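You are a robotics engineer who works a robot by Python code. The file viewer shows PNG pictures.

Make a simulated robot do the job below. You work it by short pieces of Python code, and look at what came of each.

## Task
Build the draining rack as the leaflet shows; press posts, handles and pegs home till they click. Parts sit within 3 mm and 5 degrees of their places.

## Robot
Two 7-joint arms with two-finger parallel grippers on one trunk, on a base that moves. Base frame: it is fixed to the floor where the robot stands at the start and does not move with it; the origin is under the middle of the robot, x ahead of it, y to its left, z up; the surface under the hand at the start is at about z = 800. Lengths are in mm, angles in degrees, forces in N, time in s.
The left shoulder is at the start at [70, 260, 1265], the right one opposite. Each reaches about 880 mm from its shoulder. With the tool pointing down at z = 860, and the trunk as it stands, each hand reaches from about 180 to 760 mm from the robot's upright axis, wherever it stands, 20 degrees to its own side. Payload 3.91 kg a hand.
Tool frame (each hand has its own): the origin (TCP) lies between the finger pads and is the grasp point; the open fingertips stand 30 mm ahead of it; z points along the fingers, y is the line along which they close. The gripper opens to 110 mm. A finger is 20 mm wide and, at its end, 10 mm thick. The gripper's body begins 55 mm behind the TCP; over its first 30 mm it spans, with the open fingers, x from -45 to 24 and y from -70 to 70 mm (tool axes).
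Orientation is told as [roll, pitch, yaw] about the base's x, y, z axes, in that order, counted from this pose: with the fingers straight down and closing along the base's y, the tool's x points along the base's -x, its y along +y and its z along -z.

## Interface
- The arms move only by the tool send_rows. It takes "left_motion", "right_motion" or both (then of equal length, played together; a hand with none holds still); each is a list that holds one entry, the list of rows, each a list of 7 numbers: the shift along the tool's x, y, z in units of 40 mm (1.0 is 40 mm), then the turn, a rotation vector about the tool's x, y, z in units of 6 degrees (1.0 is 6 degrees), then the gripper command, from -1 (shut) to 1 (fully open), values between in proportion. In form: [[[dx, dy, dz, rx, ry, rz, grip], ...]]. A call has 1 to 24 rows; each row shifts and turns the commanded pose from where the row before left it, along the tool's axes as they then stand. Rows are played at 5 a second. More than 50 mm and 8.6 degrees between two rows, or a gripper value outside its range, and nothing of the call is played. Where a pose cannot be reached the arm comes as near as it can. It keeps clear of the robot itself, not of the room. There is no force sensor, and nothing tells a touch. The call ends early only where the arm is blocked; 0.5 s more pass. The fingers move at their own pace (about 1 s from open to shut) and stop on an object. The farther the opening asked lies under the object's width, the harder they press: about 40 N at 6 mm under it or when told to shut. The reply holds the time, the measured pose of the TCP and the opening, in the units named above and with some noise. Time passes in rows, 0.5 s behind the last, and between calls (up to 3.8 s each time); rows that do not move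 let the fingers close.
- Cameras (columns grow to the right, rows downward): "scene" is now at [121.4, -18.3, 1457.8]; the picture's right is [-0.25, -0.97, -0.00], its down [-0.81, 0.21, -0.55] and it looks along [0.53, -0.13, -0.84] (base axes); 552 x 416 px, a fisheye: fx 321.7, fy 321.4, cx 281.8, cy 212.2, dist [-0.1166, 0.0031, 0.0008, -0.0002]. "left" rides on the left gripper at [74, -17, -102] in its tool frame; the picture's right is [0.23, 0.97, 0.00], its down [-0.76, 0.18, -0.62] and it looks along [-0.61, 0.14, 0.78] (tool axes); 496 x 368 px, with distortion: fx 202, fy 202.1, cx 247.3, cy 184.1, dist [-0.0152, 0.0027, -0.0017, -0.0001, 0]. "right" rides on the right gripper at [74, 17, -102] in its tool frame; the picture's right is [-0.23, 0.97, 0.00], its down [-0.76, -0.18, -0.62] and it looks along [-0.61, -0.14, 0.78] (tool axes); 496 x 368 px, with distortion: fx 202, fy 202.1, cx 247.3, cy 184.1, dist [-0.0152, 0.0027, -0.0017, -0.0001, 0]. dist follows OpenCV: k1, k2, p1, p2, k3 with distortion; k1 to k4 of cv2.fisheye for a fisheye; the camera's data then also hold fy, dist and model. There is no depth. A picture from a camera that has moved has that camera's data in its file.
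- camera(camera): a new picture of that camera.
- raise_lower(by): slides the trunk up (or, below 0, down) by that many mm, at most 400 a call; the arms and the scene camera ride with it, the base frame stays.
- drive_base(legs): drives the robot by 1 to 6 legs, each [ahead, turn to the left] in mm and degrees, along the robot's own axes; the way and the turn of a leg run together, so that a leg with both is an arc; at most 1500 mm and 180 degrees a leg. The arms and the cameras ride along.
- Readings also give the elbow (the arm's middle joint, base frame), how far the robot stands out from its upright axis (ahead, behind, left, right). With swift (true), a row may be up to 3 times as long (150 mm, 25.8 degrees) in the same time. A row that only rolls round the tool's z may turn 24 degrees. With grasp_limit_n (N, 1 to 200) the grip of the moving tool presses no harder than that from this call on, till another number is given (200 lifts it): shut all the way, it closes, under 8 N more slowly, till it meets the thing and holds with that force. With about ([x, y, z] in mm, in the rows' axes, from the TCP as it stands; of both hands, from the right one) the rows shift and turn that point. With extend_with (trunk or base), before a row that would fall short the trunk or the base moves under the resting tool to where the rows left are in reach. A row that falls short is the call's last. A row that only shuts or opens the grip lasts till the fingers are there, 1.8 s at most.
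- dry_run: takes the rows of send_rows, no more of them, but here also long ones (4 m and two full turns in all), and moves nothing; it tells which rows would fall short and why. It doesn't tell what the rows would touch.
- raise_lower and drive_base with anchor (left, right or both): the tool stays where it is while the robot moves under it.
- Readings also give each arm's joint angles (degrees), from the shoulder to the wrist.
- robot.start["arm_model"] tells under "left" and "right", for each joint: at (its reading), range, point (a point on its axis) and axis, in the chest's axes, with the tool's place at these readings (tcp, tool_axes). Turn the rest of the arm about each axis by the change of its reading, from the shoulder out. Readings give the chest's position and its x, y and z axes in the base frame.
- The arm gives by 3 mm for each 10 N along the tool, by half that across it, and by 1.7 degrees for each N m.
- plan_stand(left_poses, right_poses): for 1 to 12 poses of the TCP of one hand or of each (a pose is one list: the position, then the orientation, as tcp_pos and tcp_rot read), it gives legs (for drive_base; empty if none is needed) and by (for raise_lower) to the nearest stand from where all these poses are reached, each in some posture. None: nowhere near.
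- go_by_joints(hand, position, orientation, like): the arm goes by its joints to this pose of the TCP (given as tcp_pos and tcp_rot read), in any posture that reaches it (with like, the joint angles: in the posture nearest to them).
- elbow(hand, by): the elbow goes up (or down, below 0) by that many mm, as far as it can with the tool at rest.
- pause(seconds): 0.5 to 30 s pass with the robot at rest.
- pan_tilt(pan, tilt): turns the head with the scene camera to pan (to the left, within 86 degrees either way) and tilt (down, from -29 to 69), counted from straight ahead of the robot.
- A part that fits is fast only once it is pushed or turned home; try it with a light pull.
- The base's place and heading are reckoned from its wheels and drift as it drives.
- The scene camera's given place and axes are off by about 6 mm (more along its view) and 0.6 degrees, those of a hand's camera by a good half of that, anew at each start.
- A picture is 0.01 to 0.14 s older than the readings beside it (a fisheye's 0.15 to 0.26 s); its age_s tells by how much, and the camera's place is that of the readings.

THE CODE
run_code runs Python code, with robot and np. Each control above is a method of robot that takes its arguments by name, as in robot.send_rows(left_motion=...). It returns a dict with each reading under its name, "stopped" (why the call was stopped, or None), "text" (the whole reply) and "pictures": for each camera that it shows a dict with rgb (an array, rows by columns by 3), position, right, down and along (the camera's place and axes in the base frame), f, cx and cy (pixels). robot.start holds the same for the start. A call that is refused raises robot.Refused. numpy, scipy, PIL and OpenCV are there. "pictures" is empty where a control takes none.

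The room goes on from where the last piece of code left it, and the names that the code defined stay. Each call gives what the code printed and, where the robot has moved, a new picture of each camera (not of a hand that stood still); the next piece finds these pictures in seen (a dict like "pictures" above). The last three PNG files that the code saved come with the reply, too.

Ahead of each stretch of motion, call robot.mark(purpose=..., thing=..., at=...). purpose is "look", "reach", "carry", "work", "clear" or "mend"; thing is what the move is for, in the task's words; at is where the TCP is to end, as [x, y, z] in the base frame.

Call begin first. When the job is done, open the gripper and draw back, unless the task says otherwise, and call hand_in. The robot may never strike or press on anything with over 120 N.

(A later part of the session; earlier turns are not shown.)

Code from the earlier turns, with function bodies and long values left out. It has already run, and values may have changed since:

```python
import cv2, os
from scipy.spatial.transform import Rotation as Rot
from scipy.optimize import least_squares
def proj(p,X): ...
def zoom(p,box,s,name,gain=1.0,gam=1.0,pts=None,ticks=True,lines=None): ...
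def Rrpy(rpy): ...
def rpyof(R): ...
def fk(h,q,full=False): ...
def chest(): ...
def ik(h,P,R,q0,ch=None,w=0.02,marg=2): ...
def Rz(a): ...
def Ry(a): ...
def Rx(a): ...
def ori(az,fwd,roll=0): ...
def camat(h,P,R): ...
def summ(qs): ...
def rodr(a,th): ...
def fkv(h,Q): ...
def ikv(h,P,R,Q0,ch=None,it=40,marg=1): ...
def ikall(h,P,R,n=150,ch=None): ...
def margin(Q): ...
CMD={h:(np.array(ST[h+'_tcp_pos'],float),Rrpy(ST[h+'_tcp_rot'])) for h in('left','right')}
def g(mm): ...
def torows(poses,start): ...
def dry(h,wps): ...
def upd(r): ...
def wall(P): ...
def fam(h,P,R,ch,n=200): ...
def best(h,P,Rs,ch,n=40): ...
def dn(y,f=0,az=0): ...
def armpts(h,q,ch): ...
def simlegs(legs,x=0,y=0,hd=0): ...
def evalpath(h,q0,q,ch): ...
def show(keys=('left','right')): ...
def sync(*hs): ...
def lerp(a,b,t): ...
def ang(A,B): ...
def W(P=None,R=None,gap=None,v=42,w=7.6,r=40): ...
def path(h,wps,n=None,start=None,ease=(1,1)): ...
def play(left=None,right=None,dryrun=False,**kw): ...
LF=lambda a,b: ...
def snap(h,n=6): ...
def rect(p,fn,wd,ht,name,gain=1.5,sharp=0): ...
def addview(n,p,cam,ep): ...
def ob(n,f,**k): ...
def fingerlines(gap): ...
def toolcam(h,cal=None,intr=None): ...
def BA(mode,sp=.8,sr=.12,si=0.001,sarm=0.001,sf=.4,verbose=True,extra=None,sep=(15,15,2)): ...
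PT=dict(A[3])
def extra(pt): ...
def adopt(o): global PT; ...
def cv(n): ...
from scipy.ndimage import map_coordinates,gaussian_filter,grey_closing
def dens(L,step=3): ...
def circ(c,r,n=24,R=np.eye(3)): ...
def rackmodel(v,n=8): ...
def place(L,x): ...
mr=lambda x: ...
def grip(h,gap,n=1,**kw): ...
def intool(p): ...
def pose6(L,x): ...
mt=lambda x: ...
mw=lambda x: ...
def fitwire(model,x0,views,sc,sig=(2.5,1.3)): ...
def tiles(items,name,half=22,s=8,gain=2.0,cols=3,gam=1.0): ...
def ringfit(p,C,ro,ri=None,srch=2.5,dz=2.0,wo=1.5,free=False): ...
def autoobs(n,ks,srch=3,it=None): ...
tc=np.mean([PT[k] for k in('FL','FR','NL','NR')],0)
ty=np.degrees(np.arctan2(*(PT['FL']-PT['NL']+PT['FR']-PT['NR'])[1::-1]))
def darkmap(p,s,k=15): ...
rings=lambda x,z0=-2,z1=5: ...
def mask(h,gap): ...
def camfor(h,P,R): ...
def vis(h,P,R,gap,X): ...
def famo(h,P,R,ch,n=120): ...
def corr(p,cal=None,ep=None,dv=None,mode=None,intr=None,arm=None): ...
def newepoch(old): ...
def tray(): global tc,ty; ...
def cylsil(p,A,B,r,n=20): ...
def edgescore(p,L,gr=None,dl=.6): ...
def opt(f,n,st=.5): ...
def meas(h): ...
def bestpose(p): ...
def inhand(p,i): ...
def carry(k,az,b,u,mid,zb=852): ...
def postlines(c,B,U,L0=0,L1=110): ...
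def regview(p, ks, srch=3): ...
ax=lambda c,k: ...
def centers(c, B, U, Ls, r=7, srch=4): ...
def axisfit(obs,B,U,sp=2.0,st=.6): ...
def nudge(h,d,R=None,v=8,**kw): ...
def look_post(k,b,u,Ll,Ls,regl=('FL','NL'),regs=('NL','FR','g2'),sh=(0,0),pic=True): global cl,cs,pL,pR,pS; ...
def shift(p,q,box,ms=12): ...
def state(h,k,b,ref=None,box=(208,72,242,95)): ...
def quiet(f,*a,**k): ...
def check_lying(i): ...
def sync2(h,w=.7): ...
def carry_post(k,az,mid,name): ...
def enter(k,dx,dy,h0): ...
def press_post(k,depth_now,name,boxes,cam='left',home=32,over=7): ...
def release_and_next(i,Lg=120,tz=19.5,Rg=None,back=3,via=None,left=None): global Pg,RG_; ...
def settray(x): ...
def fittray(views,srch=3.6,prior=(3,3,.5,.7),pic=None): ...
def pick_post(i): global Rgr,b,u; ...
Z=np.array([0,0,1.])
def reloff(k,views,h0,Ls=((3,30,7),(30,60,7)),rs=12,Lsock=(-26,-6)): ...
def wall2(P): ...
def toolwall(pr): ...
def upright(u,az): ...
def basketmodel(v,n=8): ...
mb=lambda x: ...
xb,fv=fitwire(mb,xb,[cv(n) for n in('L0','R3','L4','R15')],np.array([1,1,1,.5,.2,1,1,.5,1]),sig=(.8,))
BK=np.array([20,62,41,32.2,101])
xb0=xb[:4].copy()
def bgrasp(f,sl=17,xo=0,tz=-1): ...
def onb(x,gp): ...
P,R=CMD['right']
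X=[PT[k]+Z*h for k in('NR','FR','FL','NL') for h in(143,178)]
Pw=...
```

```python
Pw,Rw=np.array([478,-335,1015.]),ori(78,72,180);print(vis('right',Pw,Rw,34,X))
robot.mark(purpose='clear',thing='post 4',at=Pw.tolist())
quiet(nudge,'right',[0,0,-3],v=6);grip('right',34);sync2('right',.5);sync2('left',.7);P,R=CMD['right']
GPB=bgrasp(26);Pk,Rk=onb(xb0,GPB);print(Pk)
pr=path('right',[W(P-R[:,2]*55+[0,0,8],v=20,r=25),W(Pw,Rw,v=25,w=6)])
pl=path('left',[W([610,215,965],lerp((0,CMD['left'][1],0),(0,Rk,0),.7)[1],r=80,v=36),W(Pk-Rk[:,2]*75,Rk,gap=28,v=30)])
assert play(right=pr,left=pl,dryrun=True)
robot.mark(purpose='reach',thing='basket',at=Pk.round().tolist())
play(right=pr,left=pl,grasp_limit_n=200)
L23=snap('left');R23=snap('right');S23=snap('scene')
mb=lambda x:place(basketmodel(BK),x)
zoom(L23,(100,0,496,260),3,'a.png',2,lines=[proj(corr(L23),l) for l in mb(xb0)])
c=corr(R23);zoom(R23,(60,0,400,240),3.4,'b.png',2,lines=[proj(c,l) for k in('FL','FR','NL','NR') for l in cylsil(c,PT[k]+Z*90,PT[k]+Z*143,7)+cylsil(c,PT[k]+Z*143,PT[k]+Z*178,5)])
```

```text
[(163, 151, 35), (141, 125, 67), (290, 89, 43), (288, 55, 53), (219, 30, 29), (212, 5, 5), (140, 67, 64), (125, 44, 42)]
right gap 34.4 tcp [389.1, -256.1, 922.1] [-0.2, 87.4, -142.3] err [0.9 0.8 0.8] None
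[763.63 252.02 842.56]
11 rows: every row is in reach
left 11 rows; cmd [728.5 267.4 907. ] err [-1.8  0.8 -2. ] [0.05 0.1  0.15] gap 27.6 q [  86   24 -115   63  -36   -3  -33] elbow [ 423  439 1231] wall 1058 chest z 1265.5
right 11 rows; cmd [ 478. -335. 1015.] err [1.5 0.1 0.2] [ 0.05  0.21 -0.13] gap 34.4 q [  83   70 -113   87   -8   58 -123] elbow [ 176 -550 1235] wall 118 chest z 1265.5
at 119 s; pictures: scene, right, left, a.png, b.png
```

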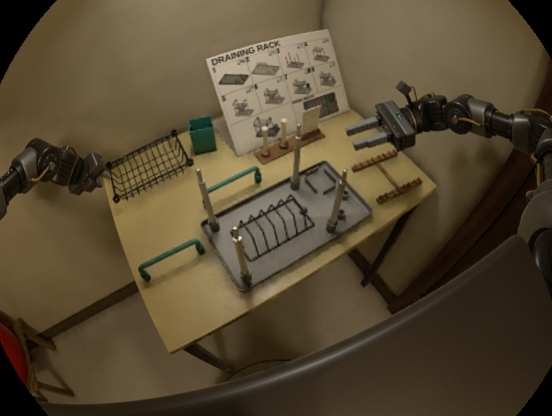

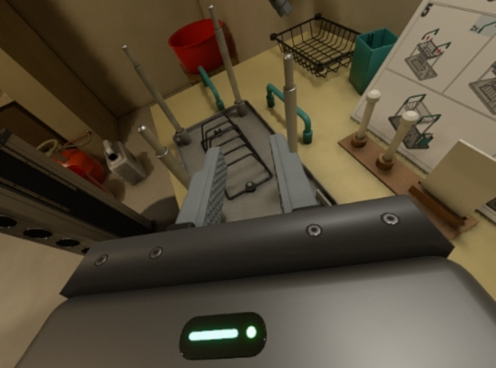

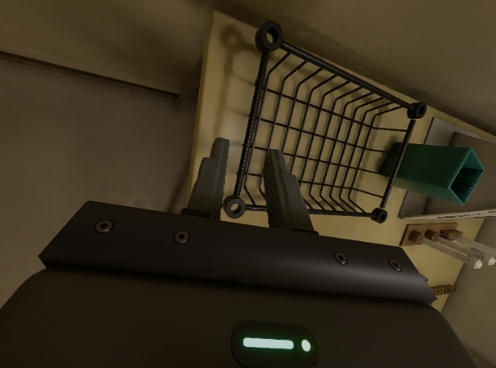

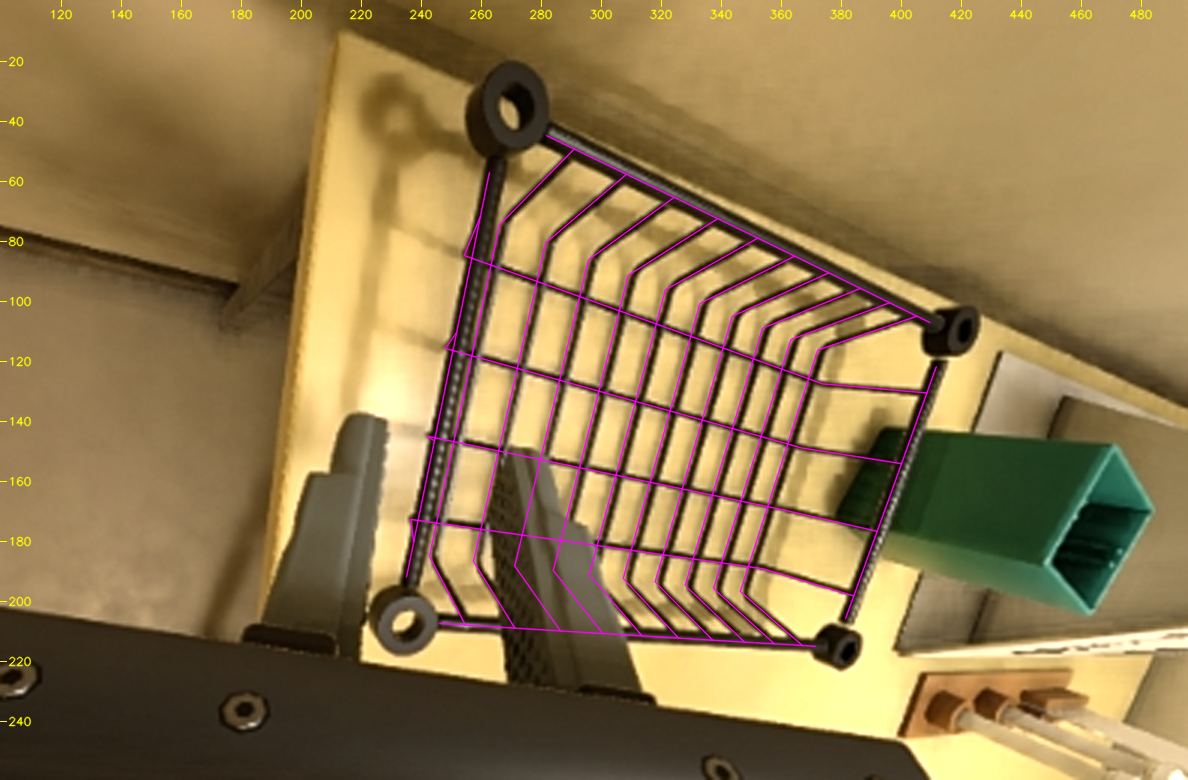

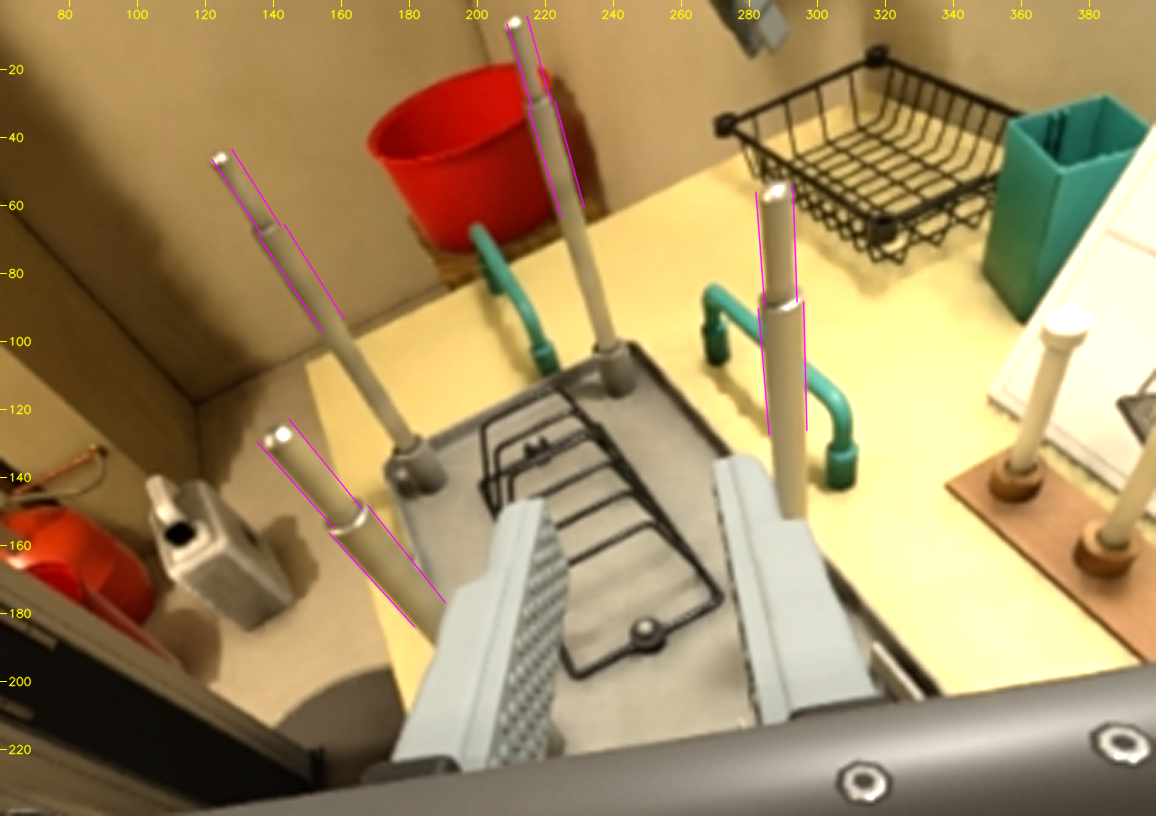

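```python
x,fv=fitwire(mb,xb0,[corr(L23)],np.array([1,1,1,.5]),sig=(1.5,.9));print(x,xb0)
xb1=(x+xb0)/2;Pk,Rk=onb(xb1,GPB);sync2('left',.7)
play(left=path('left',[W(Pk-Rk[:,2]*30,Rk,v=22,r=5),W(Pk,v=12)]))
grip('left',0,n=2);L24=snap('left')
def bfit(p,x0,c=None):
    # basket pose in the tool frame (6 numbers about a nominal pose)
    c=c or intool(p);Pl,Rl=GPB
    m=lambda x:[(l-Pl)@Rl for l in pose6(basketmodel(BK),x)]
    x,fv=fitwire(m,x0,[c],np.array([1,1,1,.5,.5,.5]),sig=(2,1));print('basket in hand',x,fv);return x,[proj(c,l) for l in m(x)]
xh,ls=bfit(L24,np.zeros(6));zoom(L24,(150,0,496,260),3.3,'a.png',2.2,lines=ls)
```

```text
[778.17 136.52 843.23   7.43] [777.72 138.15 843.42   7.27]
left 7 rows; cmd [763.7 251.2 842.5] err [-1.7  0.   0.7] [0.05 0.1  0.07] gap 27.6 q [  77   11 -117   35  -31    9  -39] elbow [ 428  360 1168] wall 979 chest z 1265.5
left gap 6.4 tcp [762.3, 250.7, 843.0] [18.7, 24.7, -164.5] err [-1.4 -0.5  0.5] None
basket in hand [ 2.51 -3.   -3.43 -1.02  1.56 -0.57] -67.06637
at 122 s; pictures: scene, left, a.png
```

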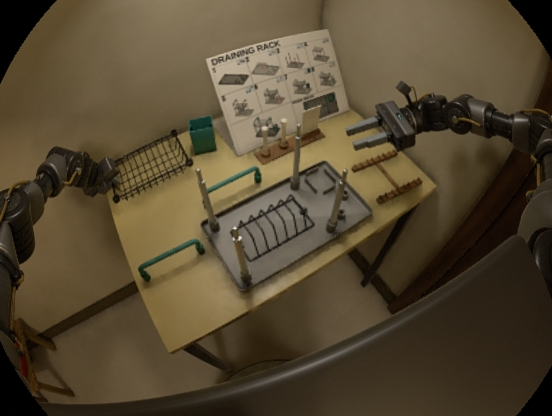

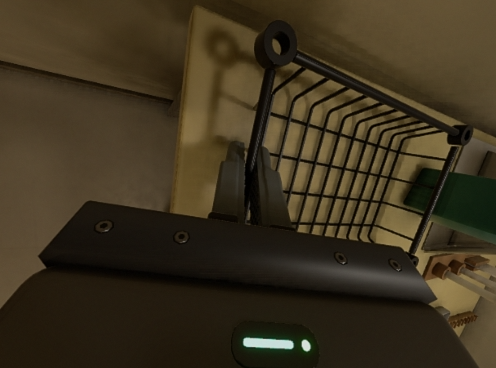

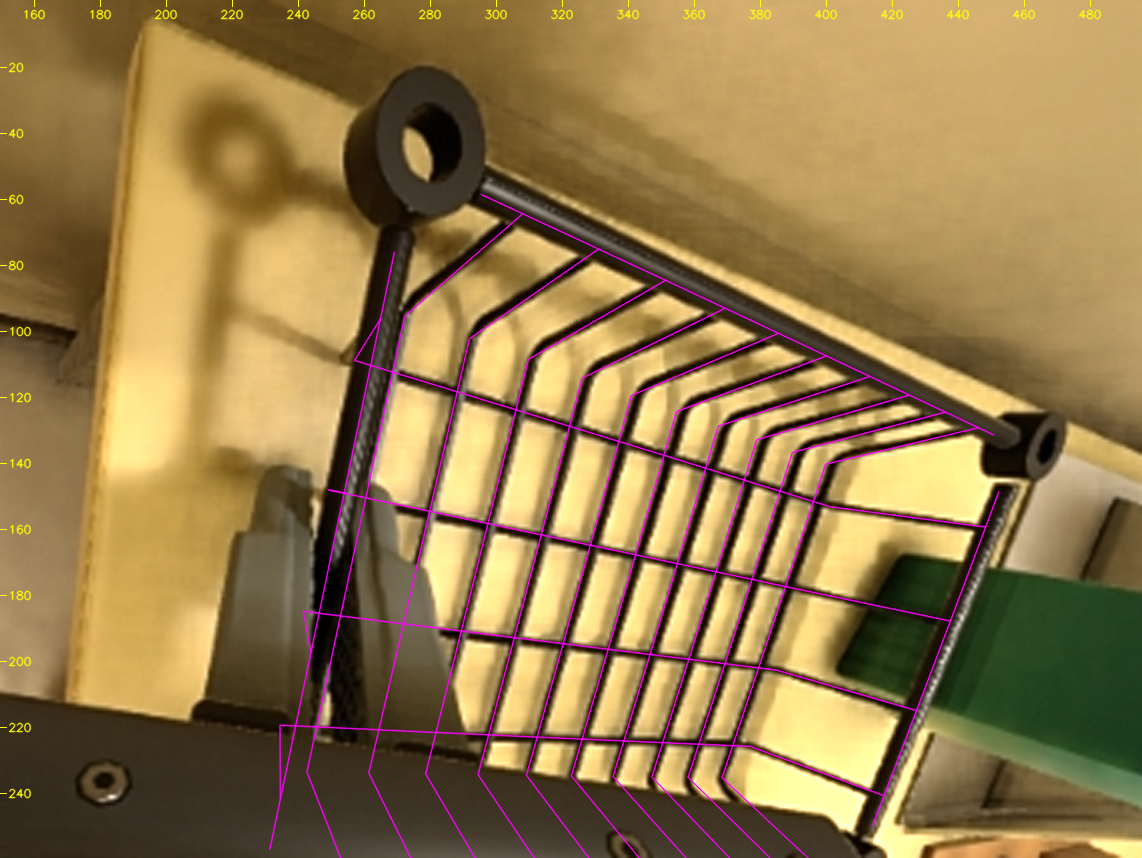

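```python
robot.mark(purpose='carry',thing='basket onto the posts',at=onb([*tc[:2],987,ty],GPB)[0].round().tolist())
P,R=CMD['left'];play(left=path('left',[W(P+[-6,3,55],v=14)]))
L25=snap('left');print(shift(L24,L25,(252,18,298,66)),shift(L24,L25,(445,122,475,146)))
zoom(L25,(150,0,496,260),3.3,'a.png',2.2)
```

```text
left 6 rows; cmd [757.7 254.2 897.5] err [1.3 0.1 0.2] [ 0.28 -0.04  0.25] gap 6.4 q [  84   17 -115   49  -36    4  -37] elbow [ 430  397 1216] wall 1015 chest z 1265.5
(array([-0.26,  0.01]), 0.66) (array([-12.  ,  -1.74]), 0.38)
at 124 s; pictures: scene, left, a.png
```

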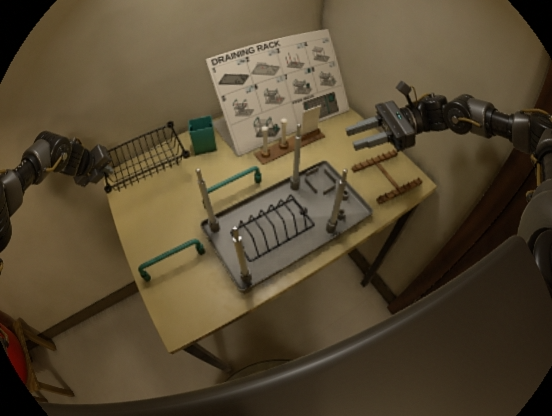

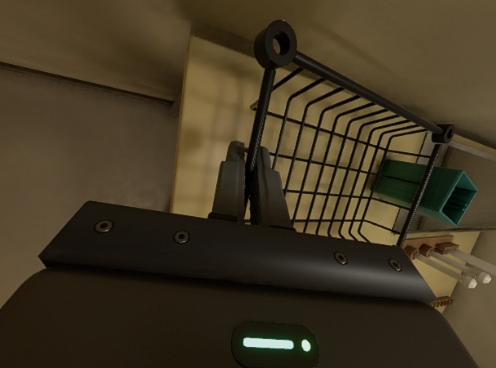

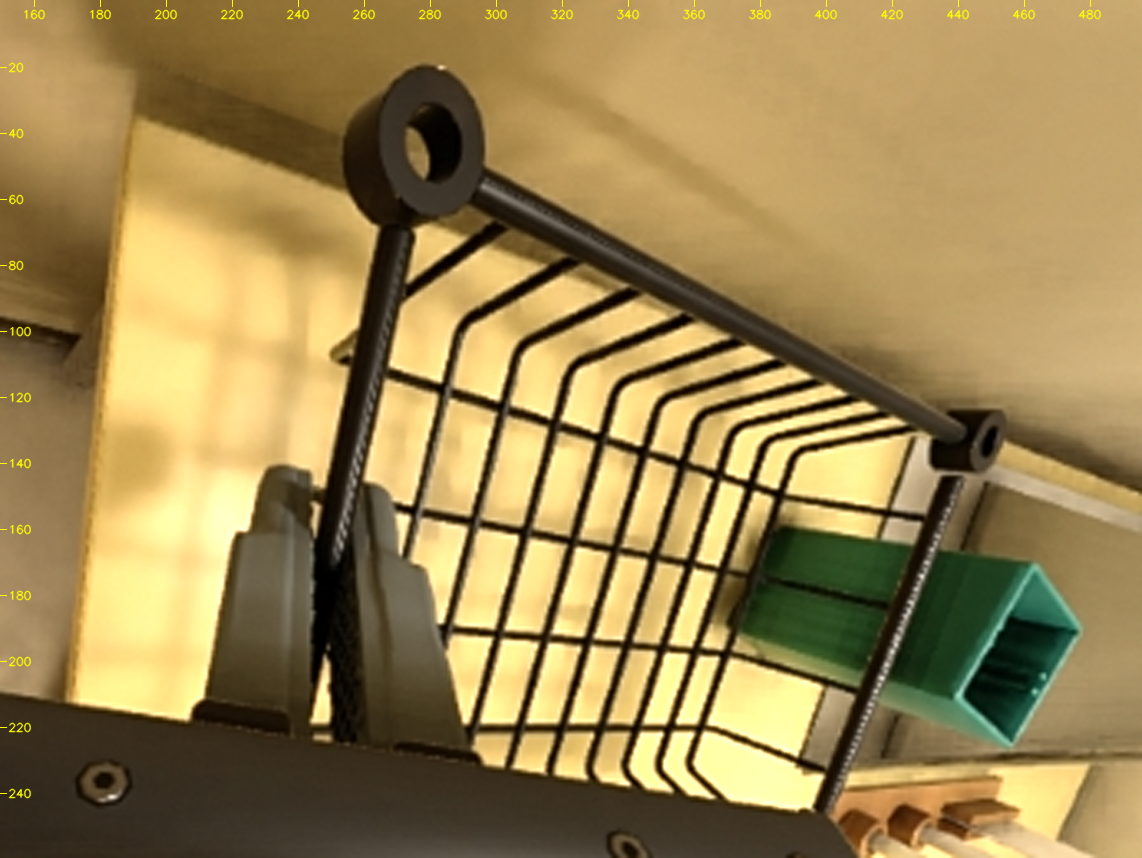

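```python
def bpose(x):  # basket frame -> nominal basket frame; turn about the held rim's middle
    R=Rot.from_euler('xyz',x[3:6],degrees=True).as_matrix();o=np.array([0,115.,0]);return R,o+x[:3]-R@o
RINGS=dict(FL=(75,115),NL=(-75,115),FR=(75,-115),NR=(-75,-115))
def bfit(p,x0,pic=None):
    c=intool(p);Pl,Rl=GPB;M=basketmodel(BK,10);msk=cv2.dilate(mask('left',7),np.ones((7,7),np.uint8))
    def T(x,L): R,t=bpose(x);return [(l@R.T+t-Pl)@Rl for l in L]
    X=np.vstack(M[4:]);uv=proj(c,T(x0,[X])[0]).round().astype(int);ok=(uv[:,0]>2)&(uv[:,0]<493)&(uv[:,1]>2)&(uv[:,1]<365);ok[ok]=msk[uv[ok,1],uv[ok,0]]==0
    XR=np.vstack(M[:4]);uv=proj(c,T(x0,[XR])[0]).round().astype(int);ok2=msk[uv[:,1].clip(0,367),uv[:,0].clip(0,495)]==0
    x,fv=fitwire(lambda x:T(x,[X[ok],XR[ok2]]),x0,[c],np.array([1,1,1,.5,.5,.5]),sig=(1.6,.9));print('basket in hand',x,fv)
    rg=[circ([*RINGS[k],z],r) for k in RINGS for z,r in((4.5,11.5),(4.5,6),(-4.5,11.5))]
    if pic: zoom(p,(220,0,480,260),4.3,pic,2.2,lines=[proj(c,l) for l in T(x,M+rg)])
    return x
x24=bfit(L24,np.zeros(6),'b.png')
for th in(4,5.5): xh=bfit(L25,x24+[0,0,0,th,0,0],'a.png')
```

```text
basket in hand [ 2.89 -2.1  -4.3  -0.78  1.18 -0.43] -90.25686
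basket in hand [ 2.85 -2.89 -4.13  2.75  0.74 -0.22] -84.80805
basket in hand [ 2.71 -2.69 -3.85  2.81  0.67 -0.19] -84.836266
at 124 s; pictures: b.png, a.png
```

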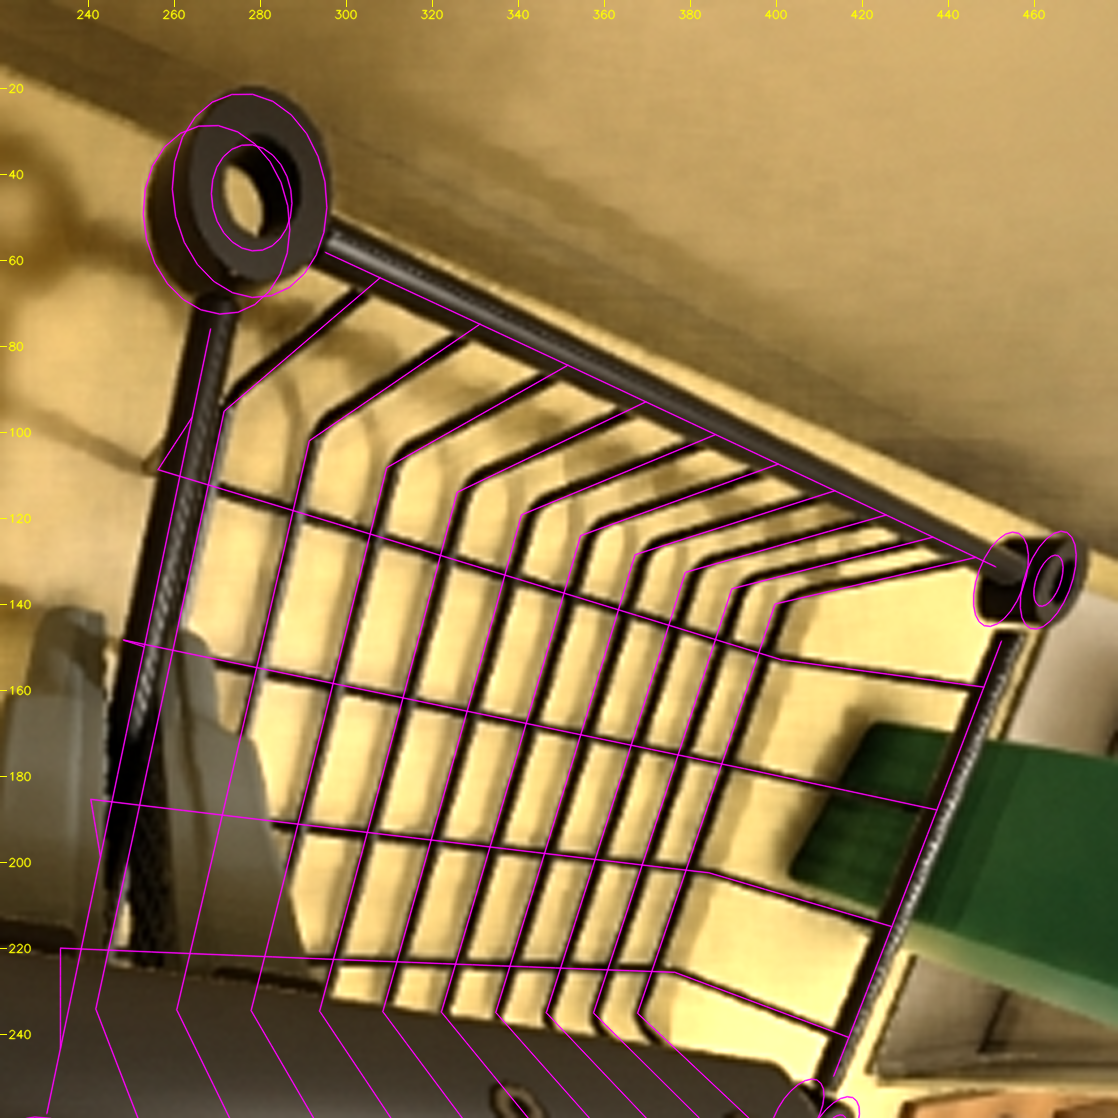

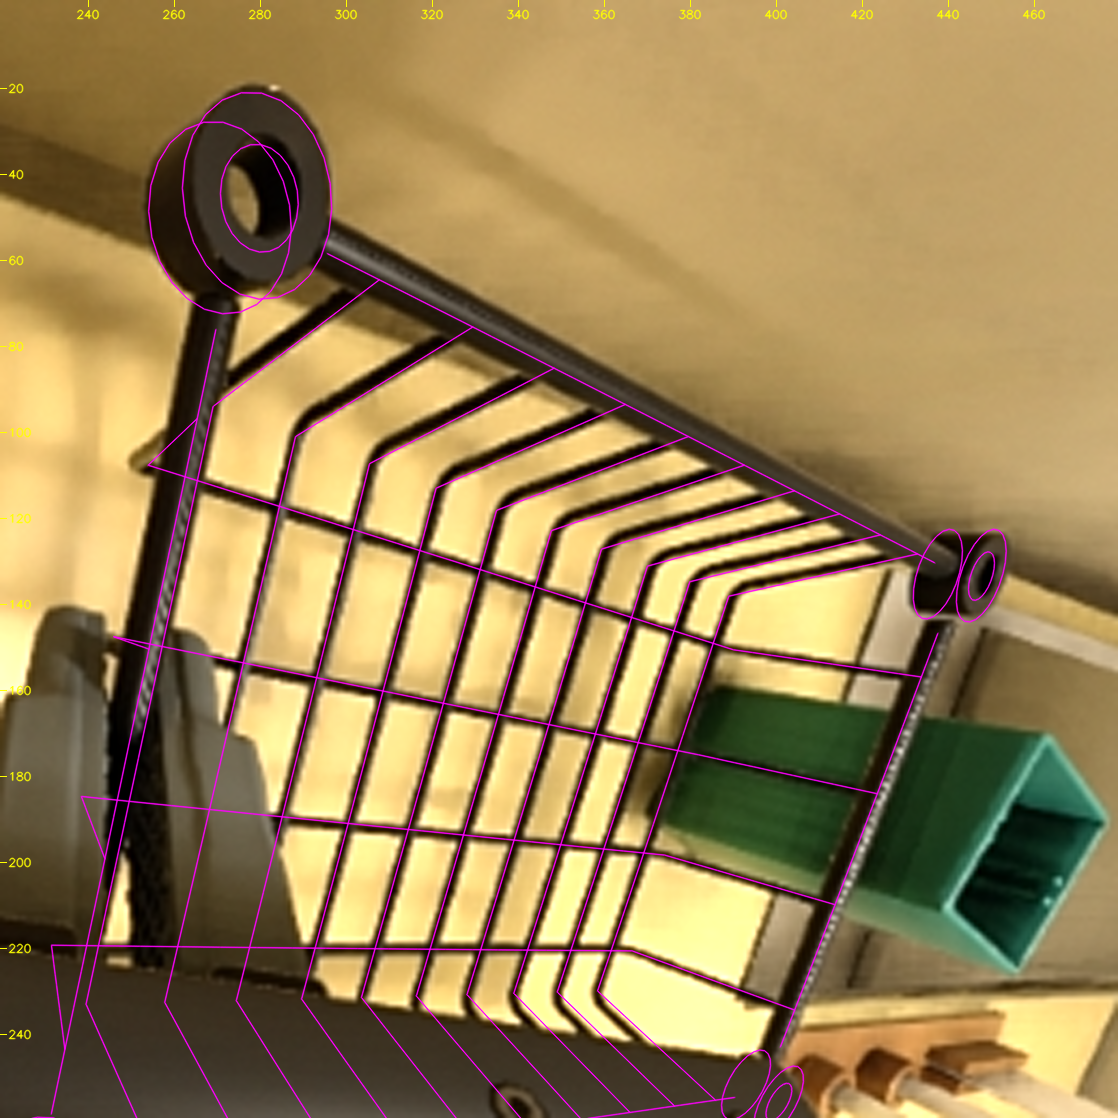

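```python
XH=np.array([1.2,0,-.3,3.6,-.3,.2])
def tcpfor(C,Rb,xh=None):
    R,t=bpose(XH if xh is None else xh);Pl,Rl=GPB     # tool in the basket's frame
    return np.array(C,float)+Rb@R.T@(Pl-t),Rb@R.T@Rl
def basketat(P,Rt,xh=None):
    R,t=bpose(XH if xh is None else xh);Pl,Rl=GPB;Rb=Rt@Rl.T@R;return P-Rb@R.T@(Pl-t),Rb
sync2('left',.5);print(basketat(*CMD['left'])[0])
ty2=ty
pl=path('left',[W(*tcpfor([745,128,1000],Rz(7.5)),v=26,r=70),W(*tcpfor([665,55,1088],Rz(8)),v=28,r=60),W(*tcpfor([*tc[:2],1088],Rz(ty)),v=28,r=22),W(*tcpfor([*tc[:2],1037],Rz(ty)),v=12)])
XB=np.vstack(basketmodel(BK,10)+[circ([*RINGS[k],-4.5],11.5) for k in RINGS]);XP=np.vstack([np.linspace(PT[k],PT[k]+Z*178,60) for k in RINGS])
from scipy.spatial import cKDTree
tree=cKDTree(XP);print([int(tree.query(basketat(p,r)[0]+XB@basketat(p,r)[1].T)[0].min()) for p,r,_ in pl])
if play(left=pl,dryrun=True):
    play(left=pl)
    L26=snap('left');R26=snap('right');S26=snap('scene');xh2=bfit(L26,xh);print(xh2-xh)
```

```text
[774.07 140.6  890.82]
[181, 176, 168, 160, 149, 137, 126, 115, 102, 85, 66, 47, 34, 29, 29, 29, 29, 29, 32, 31, 28, 26, 22, 18]
24 rows: every row is in reach
left 24 rows; cmd [ 444.3   -5.5 1036.5] err [-1.1 -0.2  0.7] [-0.21  0.19 -0.27] gap 6.4 q [ 107   -5 -108  116  -68  -25   45] elbow [ 418  250 1367] wall 872 chest z 1265.8
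basket in hand [ 2.81 -1.93 -3.76  2.75  0.54 -0.29] -88.66813
[ 0.1   0.76  0.09 -0.06 -0.13 -0.1 ]
at 129 s; pictures: scene, left
```

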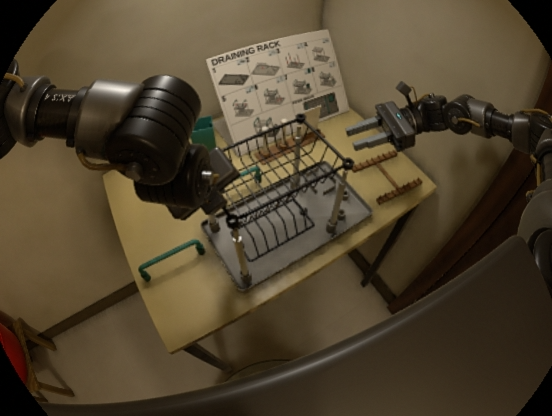

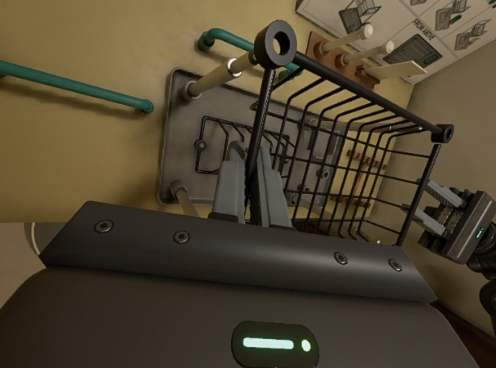

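```python
Cb,Rb=basketat(*bestpose(L26));print(Cb-tc,Rot.from_matrix(Rb).as_euler('xyz',degrees=True),ty)
def ringl(c,Cb,Rb,k): return [proj(c,Cb+circ([*RINGS[k],z],r)@Rb.T) for z,r in((4.5,11.5),(4.5,6),(-4.5,11.5))]
def tipl(c,k,z0=143): return [proj(c,l) for l in cylsil(c,PT[k]+Z*z0,PT[k]+Z*177,5)]+[proj(c,circ(PT[k]+Z*178,3.5)),proj(c,circ(PT[k]+Z*143,7))]
def cornertiles(cs_,Cb,Rb,name,half=24,s=8,cols=3,gain=2.3):
    tiles([(c,proj(c,PT[k]+Z*180)[0],ringl(c,Cb,Rb,k)+tipl(c,k)) for c,k in cs_],name,half=half,s=s,cols=cols,gain=gain)
cR_,cS_,cL_=corr(R26),corr(S26),corr(L26)
cornertiles([(cR_,'NR'),(cR_,'FR'),(cR_,'NL'),(cR_,'FL')],Cb,Rb,'a.png',half=36,s=7,cols=2)
cornertiles([(cS_,'NR'),(cS_,'FR'),(cS_,'NL'),(cL_,'FR')],Cb,Rb,'b.png',half=22,s=11,cols=2)
cornertiles([(cL_,'FL')],Cb,Rb,'c.png',half=50,s=8,cols=1)
```

```text
[ -1.62  -1.4  198.3 ] [-0.17  0.26  8.36] 8.604750194869336
at 129 s; pictures: a.png, b.png, c.png
```

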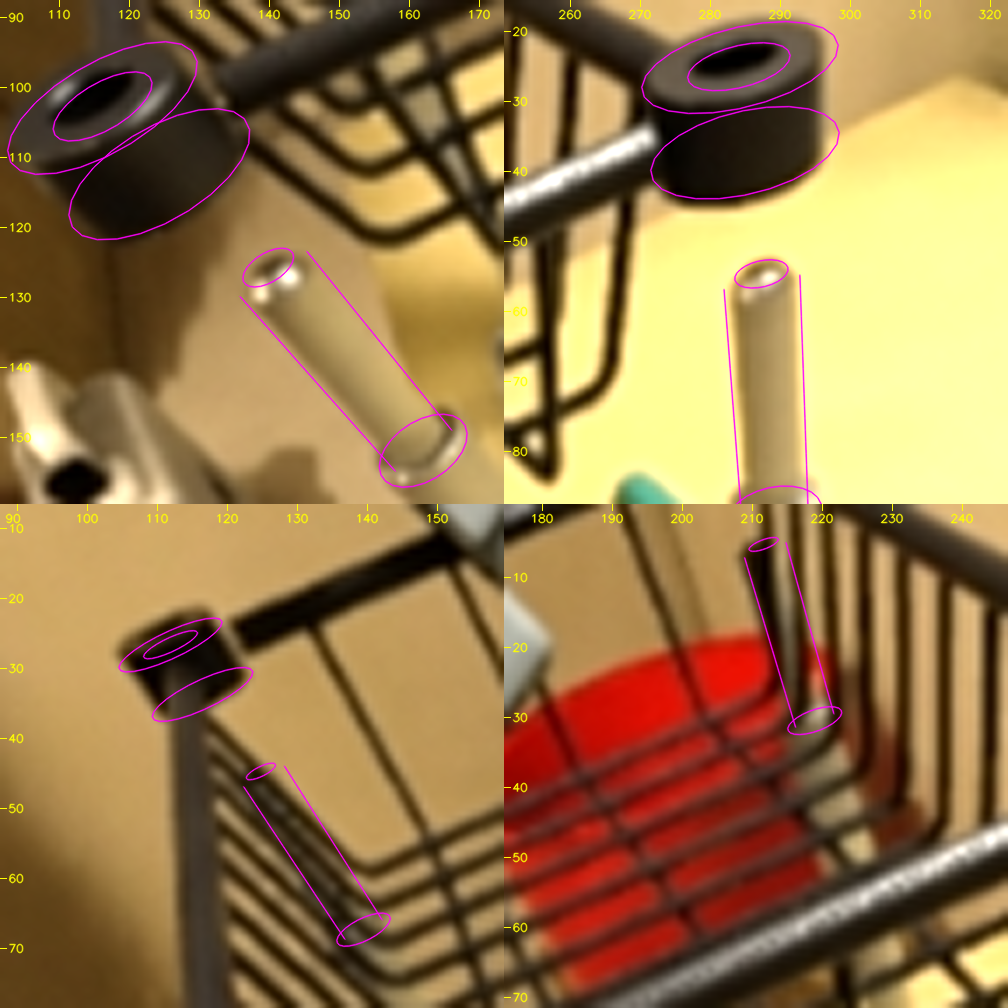

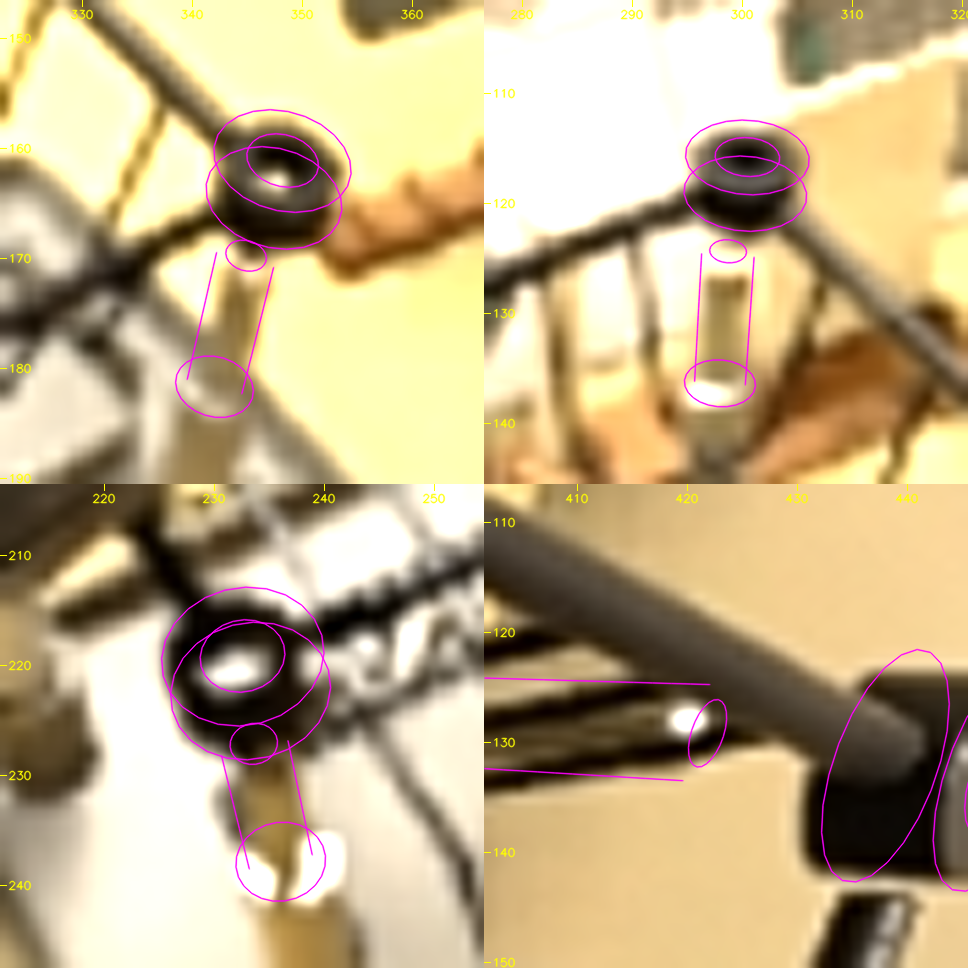

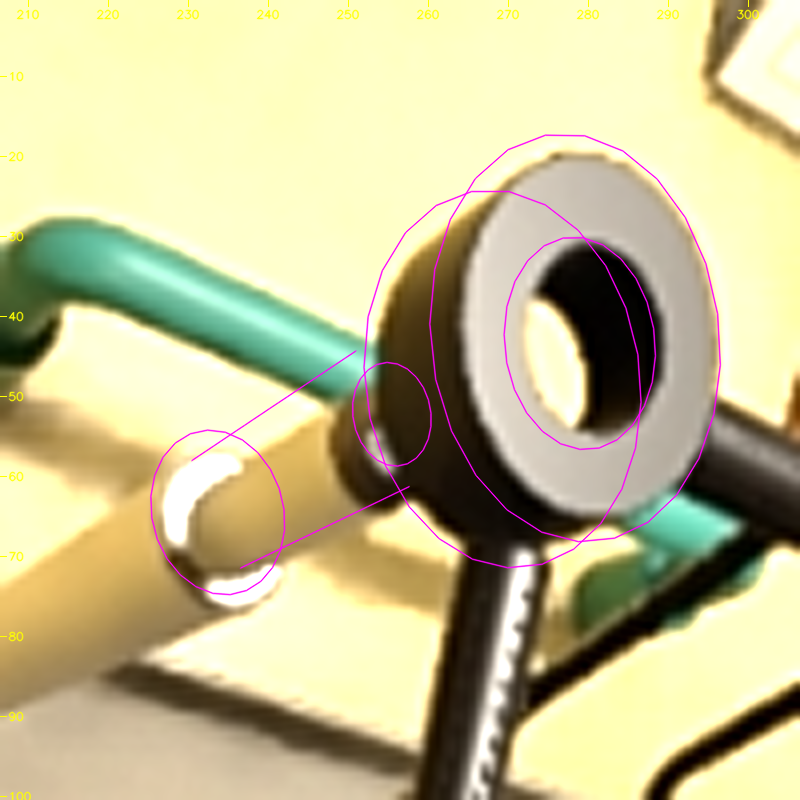

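```python
def hull(c,C,R,r,z0,z1,n=40):
    a=proj(c,np.vstack([C+circ([0,0,z],r,32)@R.T for z in(z0,z1)])).astype(np.float32);h=cv2.convexHull(a)[:,0].astype(float);h=np.vstack([h,h[:1]])
    s=np.r_[0,np.cumsum(np.linalg.norm(np.diff(h,axis=0),axis=1))];t=np.linspace(0,s[-1],n,endpoint=False);return np.c_[np.interp(t,s,h[:,0]),np.interp(t,s,h[:,1])]
def outline_fit(c,uv,sign=1,ms=3,scale=True):
    # shift (and grow) a closed outline so that it lies on a dark-inside edge
    gr=np.log(gaussian_filter(c['rgbf'].mean(2),.5)+8);tg=np.roll(uv,-1,0)-np.roll(uv,1,0);n=np.c_[tg[:,1],-tg[:,0]];n/=np.linalg.norm(n,axis=1,keepdims=True);n*=np.sign(((uv-uv.mean(0))*n).sum(1))[:,None]
    lin=gaussian_filter(c['rgbf'].mean(2),.5);I=lambda q:map_coordinates(lin,[q[:,1],q[:,0]],order=1,mode='nearest')
    def f(x): q=uv+x[:2]+n*x[2];return -np.sqrt(np.maximum(sign*(I(q+n*.6)-I(q-n*.6)),0)+1).mean()
    G=[np.array([a,b_,0]) for a in np.arange(-ms,ms+.1,.5) for b_ in np.arange(-ms,ms+.1,.5)];x=min(G,key=f)
    x=x+opt(lambda d:f(x+d),3,.3);return x,uv+x[:2]+n*x[2]
RR,RH=10.4,5.3
def ringobs(c,Cb,Rb,k):
    C=Cb+Rb@[*RINGS[k],0];x,o=outline_fit(c,hull(c,C,Rb,RR,-RH,RH));print(c['name'],k,'ring shift',x);return proj(c,C)[0]+x[:2],o
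RO_={};it=[]
for c,k in[(cR_,'NR'),(cR_,'FR'),(cR_,'NL'),(cS_,'NR'),(cS_,'FR'),(cS_,'NL'),(cL_,'FL'),(cL_,'FR')]:
    uv,o=ringobs(c,Cb,Rb,k);RO_[c['name'],k]=uv;it.append((c,uv,[np.vstack([o,o[:1]])]))
tiles(it,'a.png',half=28,s=5,cols=4,gain=2)
print('R23->R26',shift(R23,R26,(330,90,400,170),4),'S23->S26',shift(S23,S26,(350,145,425,205),4))
c1,c2=corr(R23),corr(S23)
tiles([(c1,proj(c1,PT[k]+Z*162)[0]) for k in('NR','FR','NL','FL')],'b.png',half=26,s=10,cols=2,gain=1.6)
tiles([(c2,proj(c2,PT[k]+Z*162)[0]) for k in('NR','FR','NL','FL')],'c.png',half=15,s=16,cols=2,gain=1.3)
```

```text
right NR ring shift [ 1.13  1.28 -1.06]
right FR ring shift [-0.68  0.48  0.17]
right NL ring shift [-0.55 -0.94 -0.1 ]
scene NR ring shift [-0.54  0.76 -0.01]
scene FR ring shift [-0.37  0.58 -0.35]
scene NL ring shift [-0.85  0.53 -0.4 ]
left FL ring shift [0.49 0.13 0.22]
left FR ring shift [-1.03  0.58 -0.09]
R23->R26 (array([-0.01, -0.08]), 1.0) S23->S26 (array([0.11, 0.19]), 0.95)
at 129 s; pictures: a.png, b.png, c.png
```

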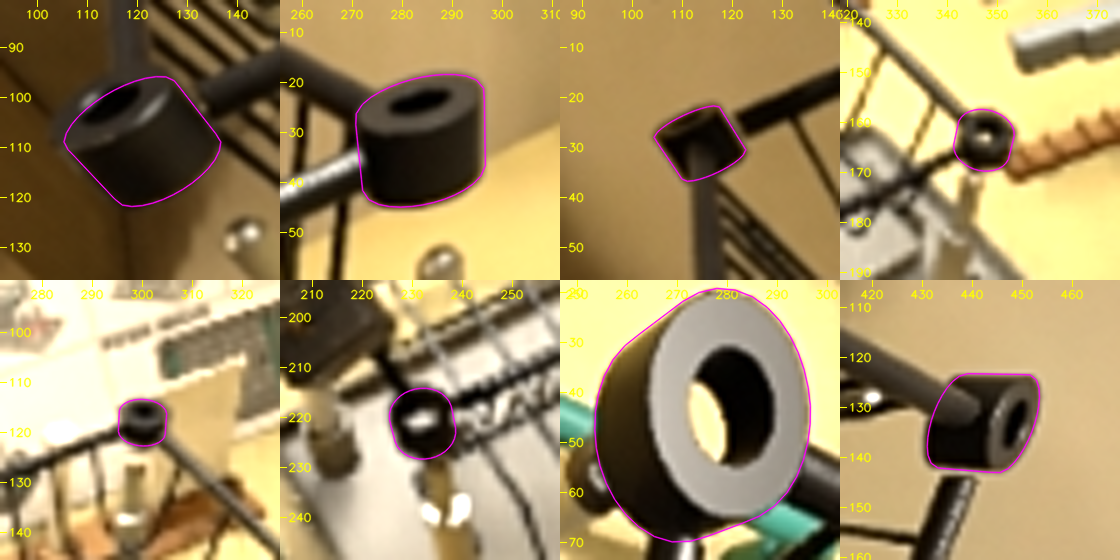

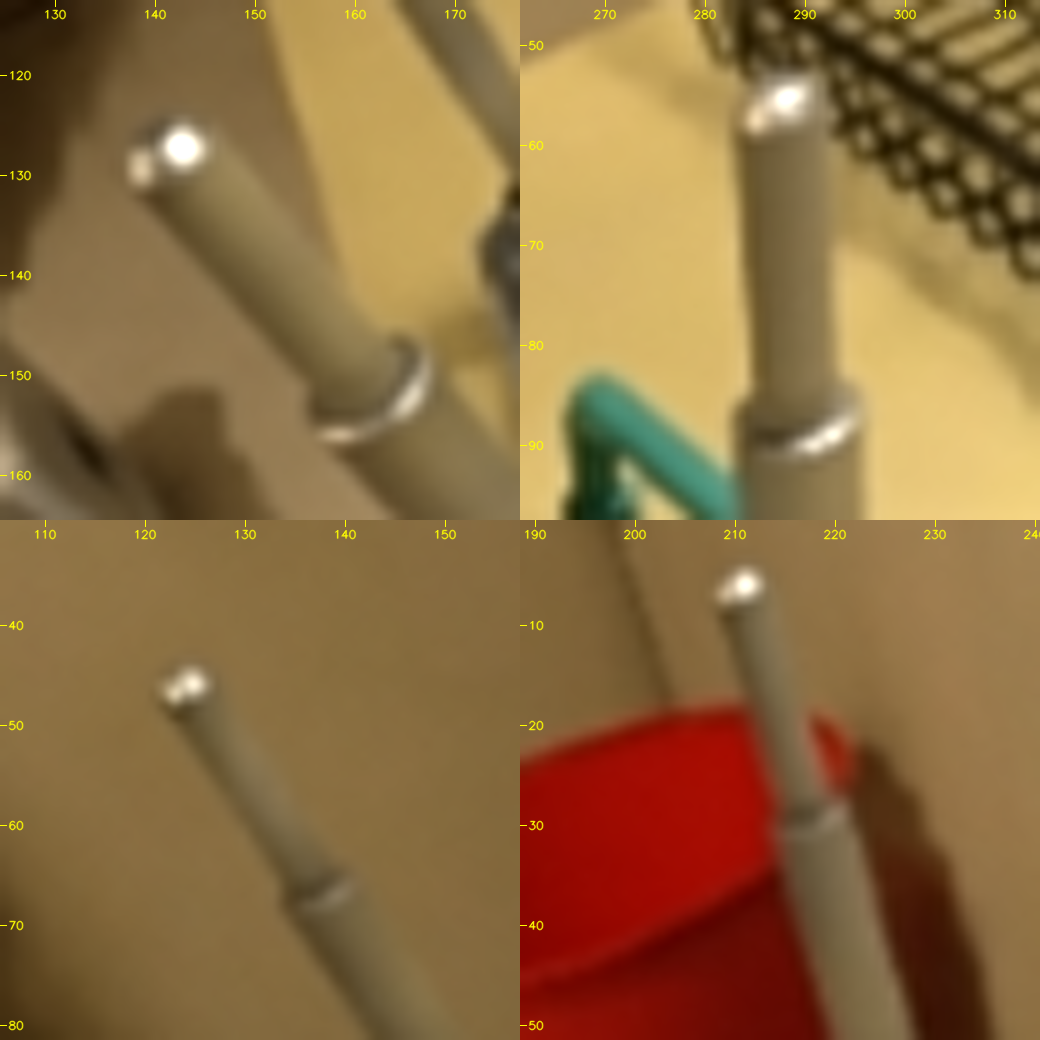

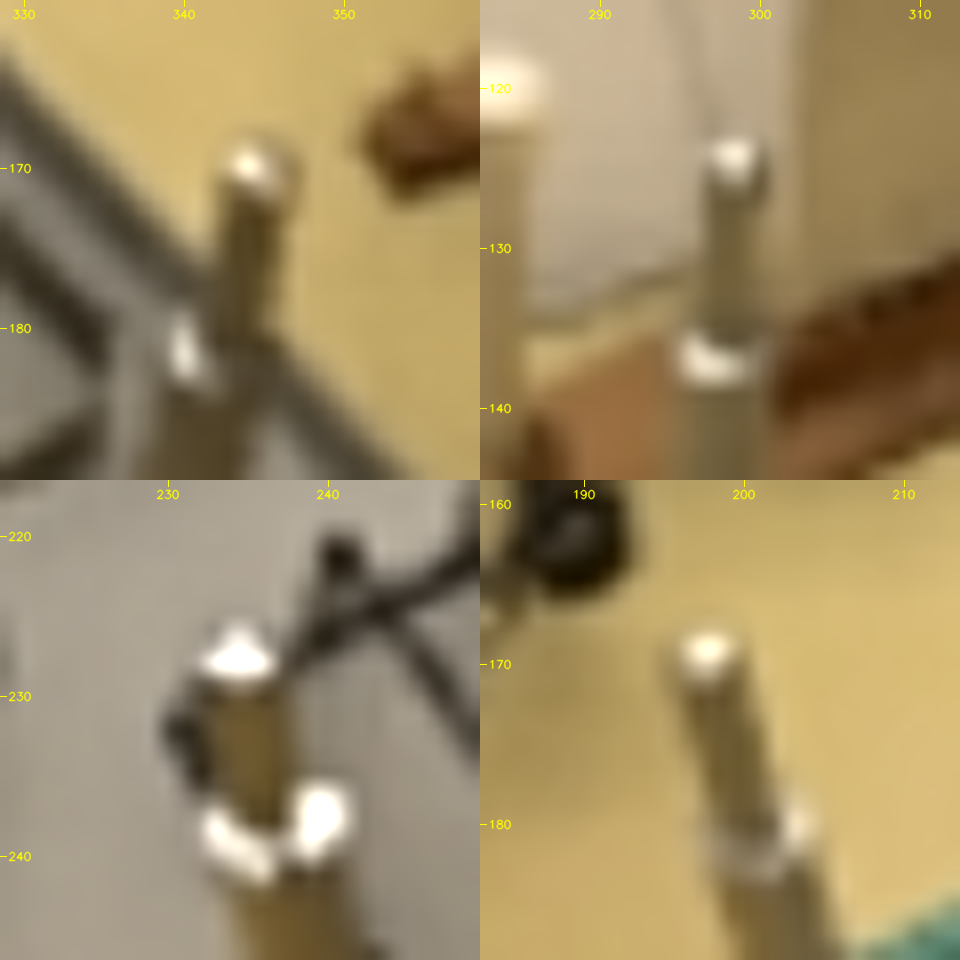

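```python
PO={'right':{('NR',178):(141.2,126.8),('NR',143):(161.6,151.5),('FR',178):(287.2,55.1),('FR',143):(289.3,87.2),('NL',178):(123.8,45.8),('NL',143):(137.4,66.5),('FL',178):(210.6,5.9),('FL',143):(217.8,29.1)},
'scene':{('NR',178):(344.7,170),('NR',143):(342.1,182),('FR',178):(298.5,124.5),('FR',143):(297.9,136.4),('NL',178):(234.3,227.5),('NL',143):(236.8,237.8),('FL',178):(197.7,169.4),('FL',143):(200.9,181)},
'left':{('FL',143):(234.3,66.6),('FR',178):(420.6,128.6)}}
RO_['right','NR']=proj(cR_,Cb+Rb@[*RINGS['NR'],0])[0]+[-.2,.1]
def joint(views,PO,RO_,Cb,Rb):
    def un(x): return tc+x[:3],Rz(ty+x[3]),Cb+x[4:7],Rot.from_rotvec(np.radians(x[7:10])).as_matrix()@Rb
    def f(x):
        T,RT,C,R=un(x);r=[x[:4]/[3,3,1,.7],x[4:10]/[3,3,3,.7,.7,.7]]
        for j,(n,p) in enumerate(views.items()):
            d=x[10+6*j:16+6*j];c=corr(p,dv=d);r.append(d/([1,1,1,.13,.13,.13] if n!='scene' else [.8,.8,.8,.08,.08,.08]))
            for (k,h),uv in PO.get(n,{}).items(): r.append((proj(c,T+RT@[*RINGS[k],h])[0]-uv)/(.4 if (n,k)!=('left','FR') else 1))
            for (m,k),uv in RO_.items():
                if m==n: r.append((proj(c,C+R@[*RINGS[k],0])[0]-uv)/.4)
        return np.concatenate(r)
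    s=least_squares(f,np.zeros(10+6*len(views)));T,RT,C,R=un(s.x);print('cost %.1f'%s.cost,'tray',s.x[:4],'basket',s.x[4:10])
    for k in RINGS: print(k,'ring - tip',(C+R@[*RINGS[k],0]-T-RT@[*RINGS[k],178]).round(1))
    return T,RT,C,R
T,RT,C,R=joint(dict(right=R26,scene=S26,left=L26),PO,RO_,Cb,Rb);print(C-T,np.degrees(Rot.from_matrix(RT@R.T).as_rotvec()))
```

```text
cost 35.5 tray [ 0.01 -0.68 -0.66  0.36] basket [ 0.15  0.35 -0.67  0.12  0.03 -0.17]
FL ring - tip [ 0.2 -1.1 19.8]
NL ring - tip [-0.1  0.9 20.6]
FR ring - tip [-2.9 -1.6 20. ]
NR ring - tip [-3.2  0.4 20.7]
[ -1.48  -0.37 198.29] [ 0.09 -0.27  0.77]
at 129 s; pictures: none, as the robot has not moved
```

```python
def move_about(h,C,d,rv,v=4,then=None):
    P,R=CMD[h];Q=Rot.from_rotvec(np.radians(rv)).as_matrix();P2=C+Q@(P-C)+np.array(d,float)
    w=[W(P2,Q@R,v=v,w=1.5,r=1)]
    if then is not None: w.append(W(P2+np.array(then,float),v=v))
    return play(**{h:path(h,w)})
def recheck(prev,PO,Cb,Rb):
    v=dict(right=snap('right'),scene=snap('scene'),left=snap('left'));O={}
    for n,k in[('right','FR'),('right','NL'),('right','NR'),('scene','NR'),('scene','FR'),('scene','NL'),('left','FL'),('left','FR')]:
        c=corr(v[n]);O[n,k]=quiet(ringobs,c,Cb,Rb,k)[0]
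    return v,O
move_about('left',C,[1.5,.4,-10.5],[.09,-.27,.77])
L27,R27,S27=snap('left'),snap('right'),snap('scene')
Cb,Rb=basketat(*bestpose(L27));Cb=Cb+[0,.3,-.7];cR_,cS_,cL_=corr(R27),corr(S27),corr(L27);print(Cb-T)
RO_={};it=[]
for c,k in[(cR_,'NR'),(cR_,'FR'),(cR_,'NL'),(cS_,'NR'),(cS_,'FR'),(cS_,'NL'),(cL_,'FL'),(cL_,'FR')]:
    uv,o=ringobs(c,Cb,Rb,k);RO_[c['name'],k]=uv;it.append((c,uv,[np.vstack([o,o[:1]])]))
tiles(it,'a.png',half=28,s=5,cols=4,gain=2)
sr=shift(R26,R27,(330,90,400,170),4)[0];ss=shift(S26,S27,(350,145,425,205),4)[0];print(sr,ss)
zoom(L27,(205,10,305,110),8,'b.png',1.6)
```

```text
left 5 rows; cmd [ 444.3   -5.4 1026.1] err [-0.4  0.7  0. ] [-0.32 -0.08  0.08] gap 6.4 q [ 106   -6 -110  116  -67  -27   47] elbow [ 419  240 1362] wall 861 chest z 1265.7
[  1.05   1.13 188.09]
right NR ring shift [ 1.13  2.38 -1.2 ]
right FR ring shift [-0.13  1.19 -0.05]
right NL ring shift [-0.53 -0.42 -0.14]
scene NR ring shift [ 0.37  1.06 -0.08]
scene FR ring shift [ 0.72  0.52 -0.08]
scene NL ring shift [-0.72  0.06 -0.28]
left FL ring shift [1.66 0.08 0.31]
left FR ring shift [-0.18  0.71 -0.08]
[-0.03 -0.03] [-0.16  0.04]
at 130 s; pictures: scene, left, a.png, b.png
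```

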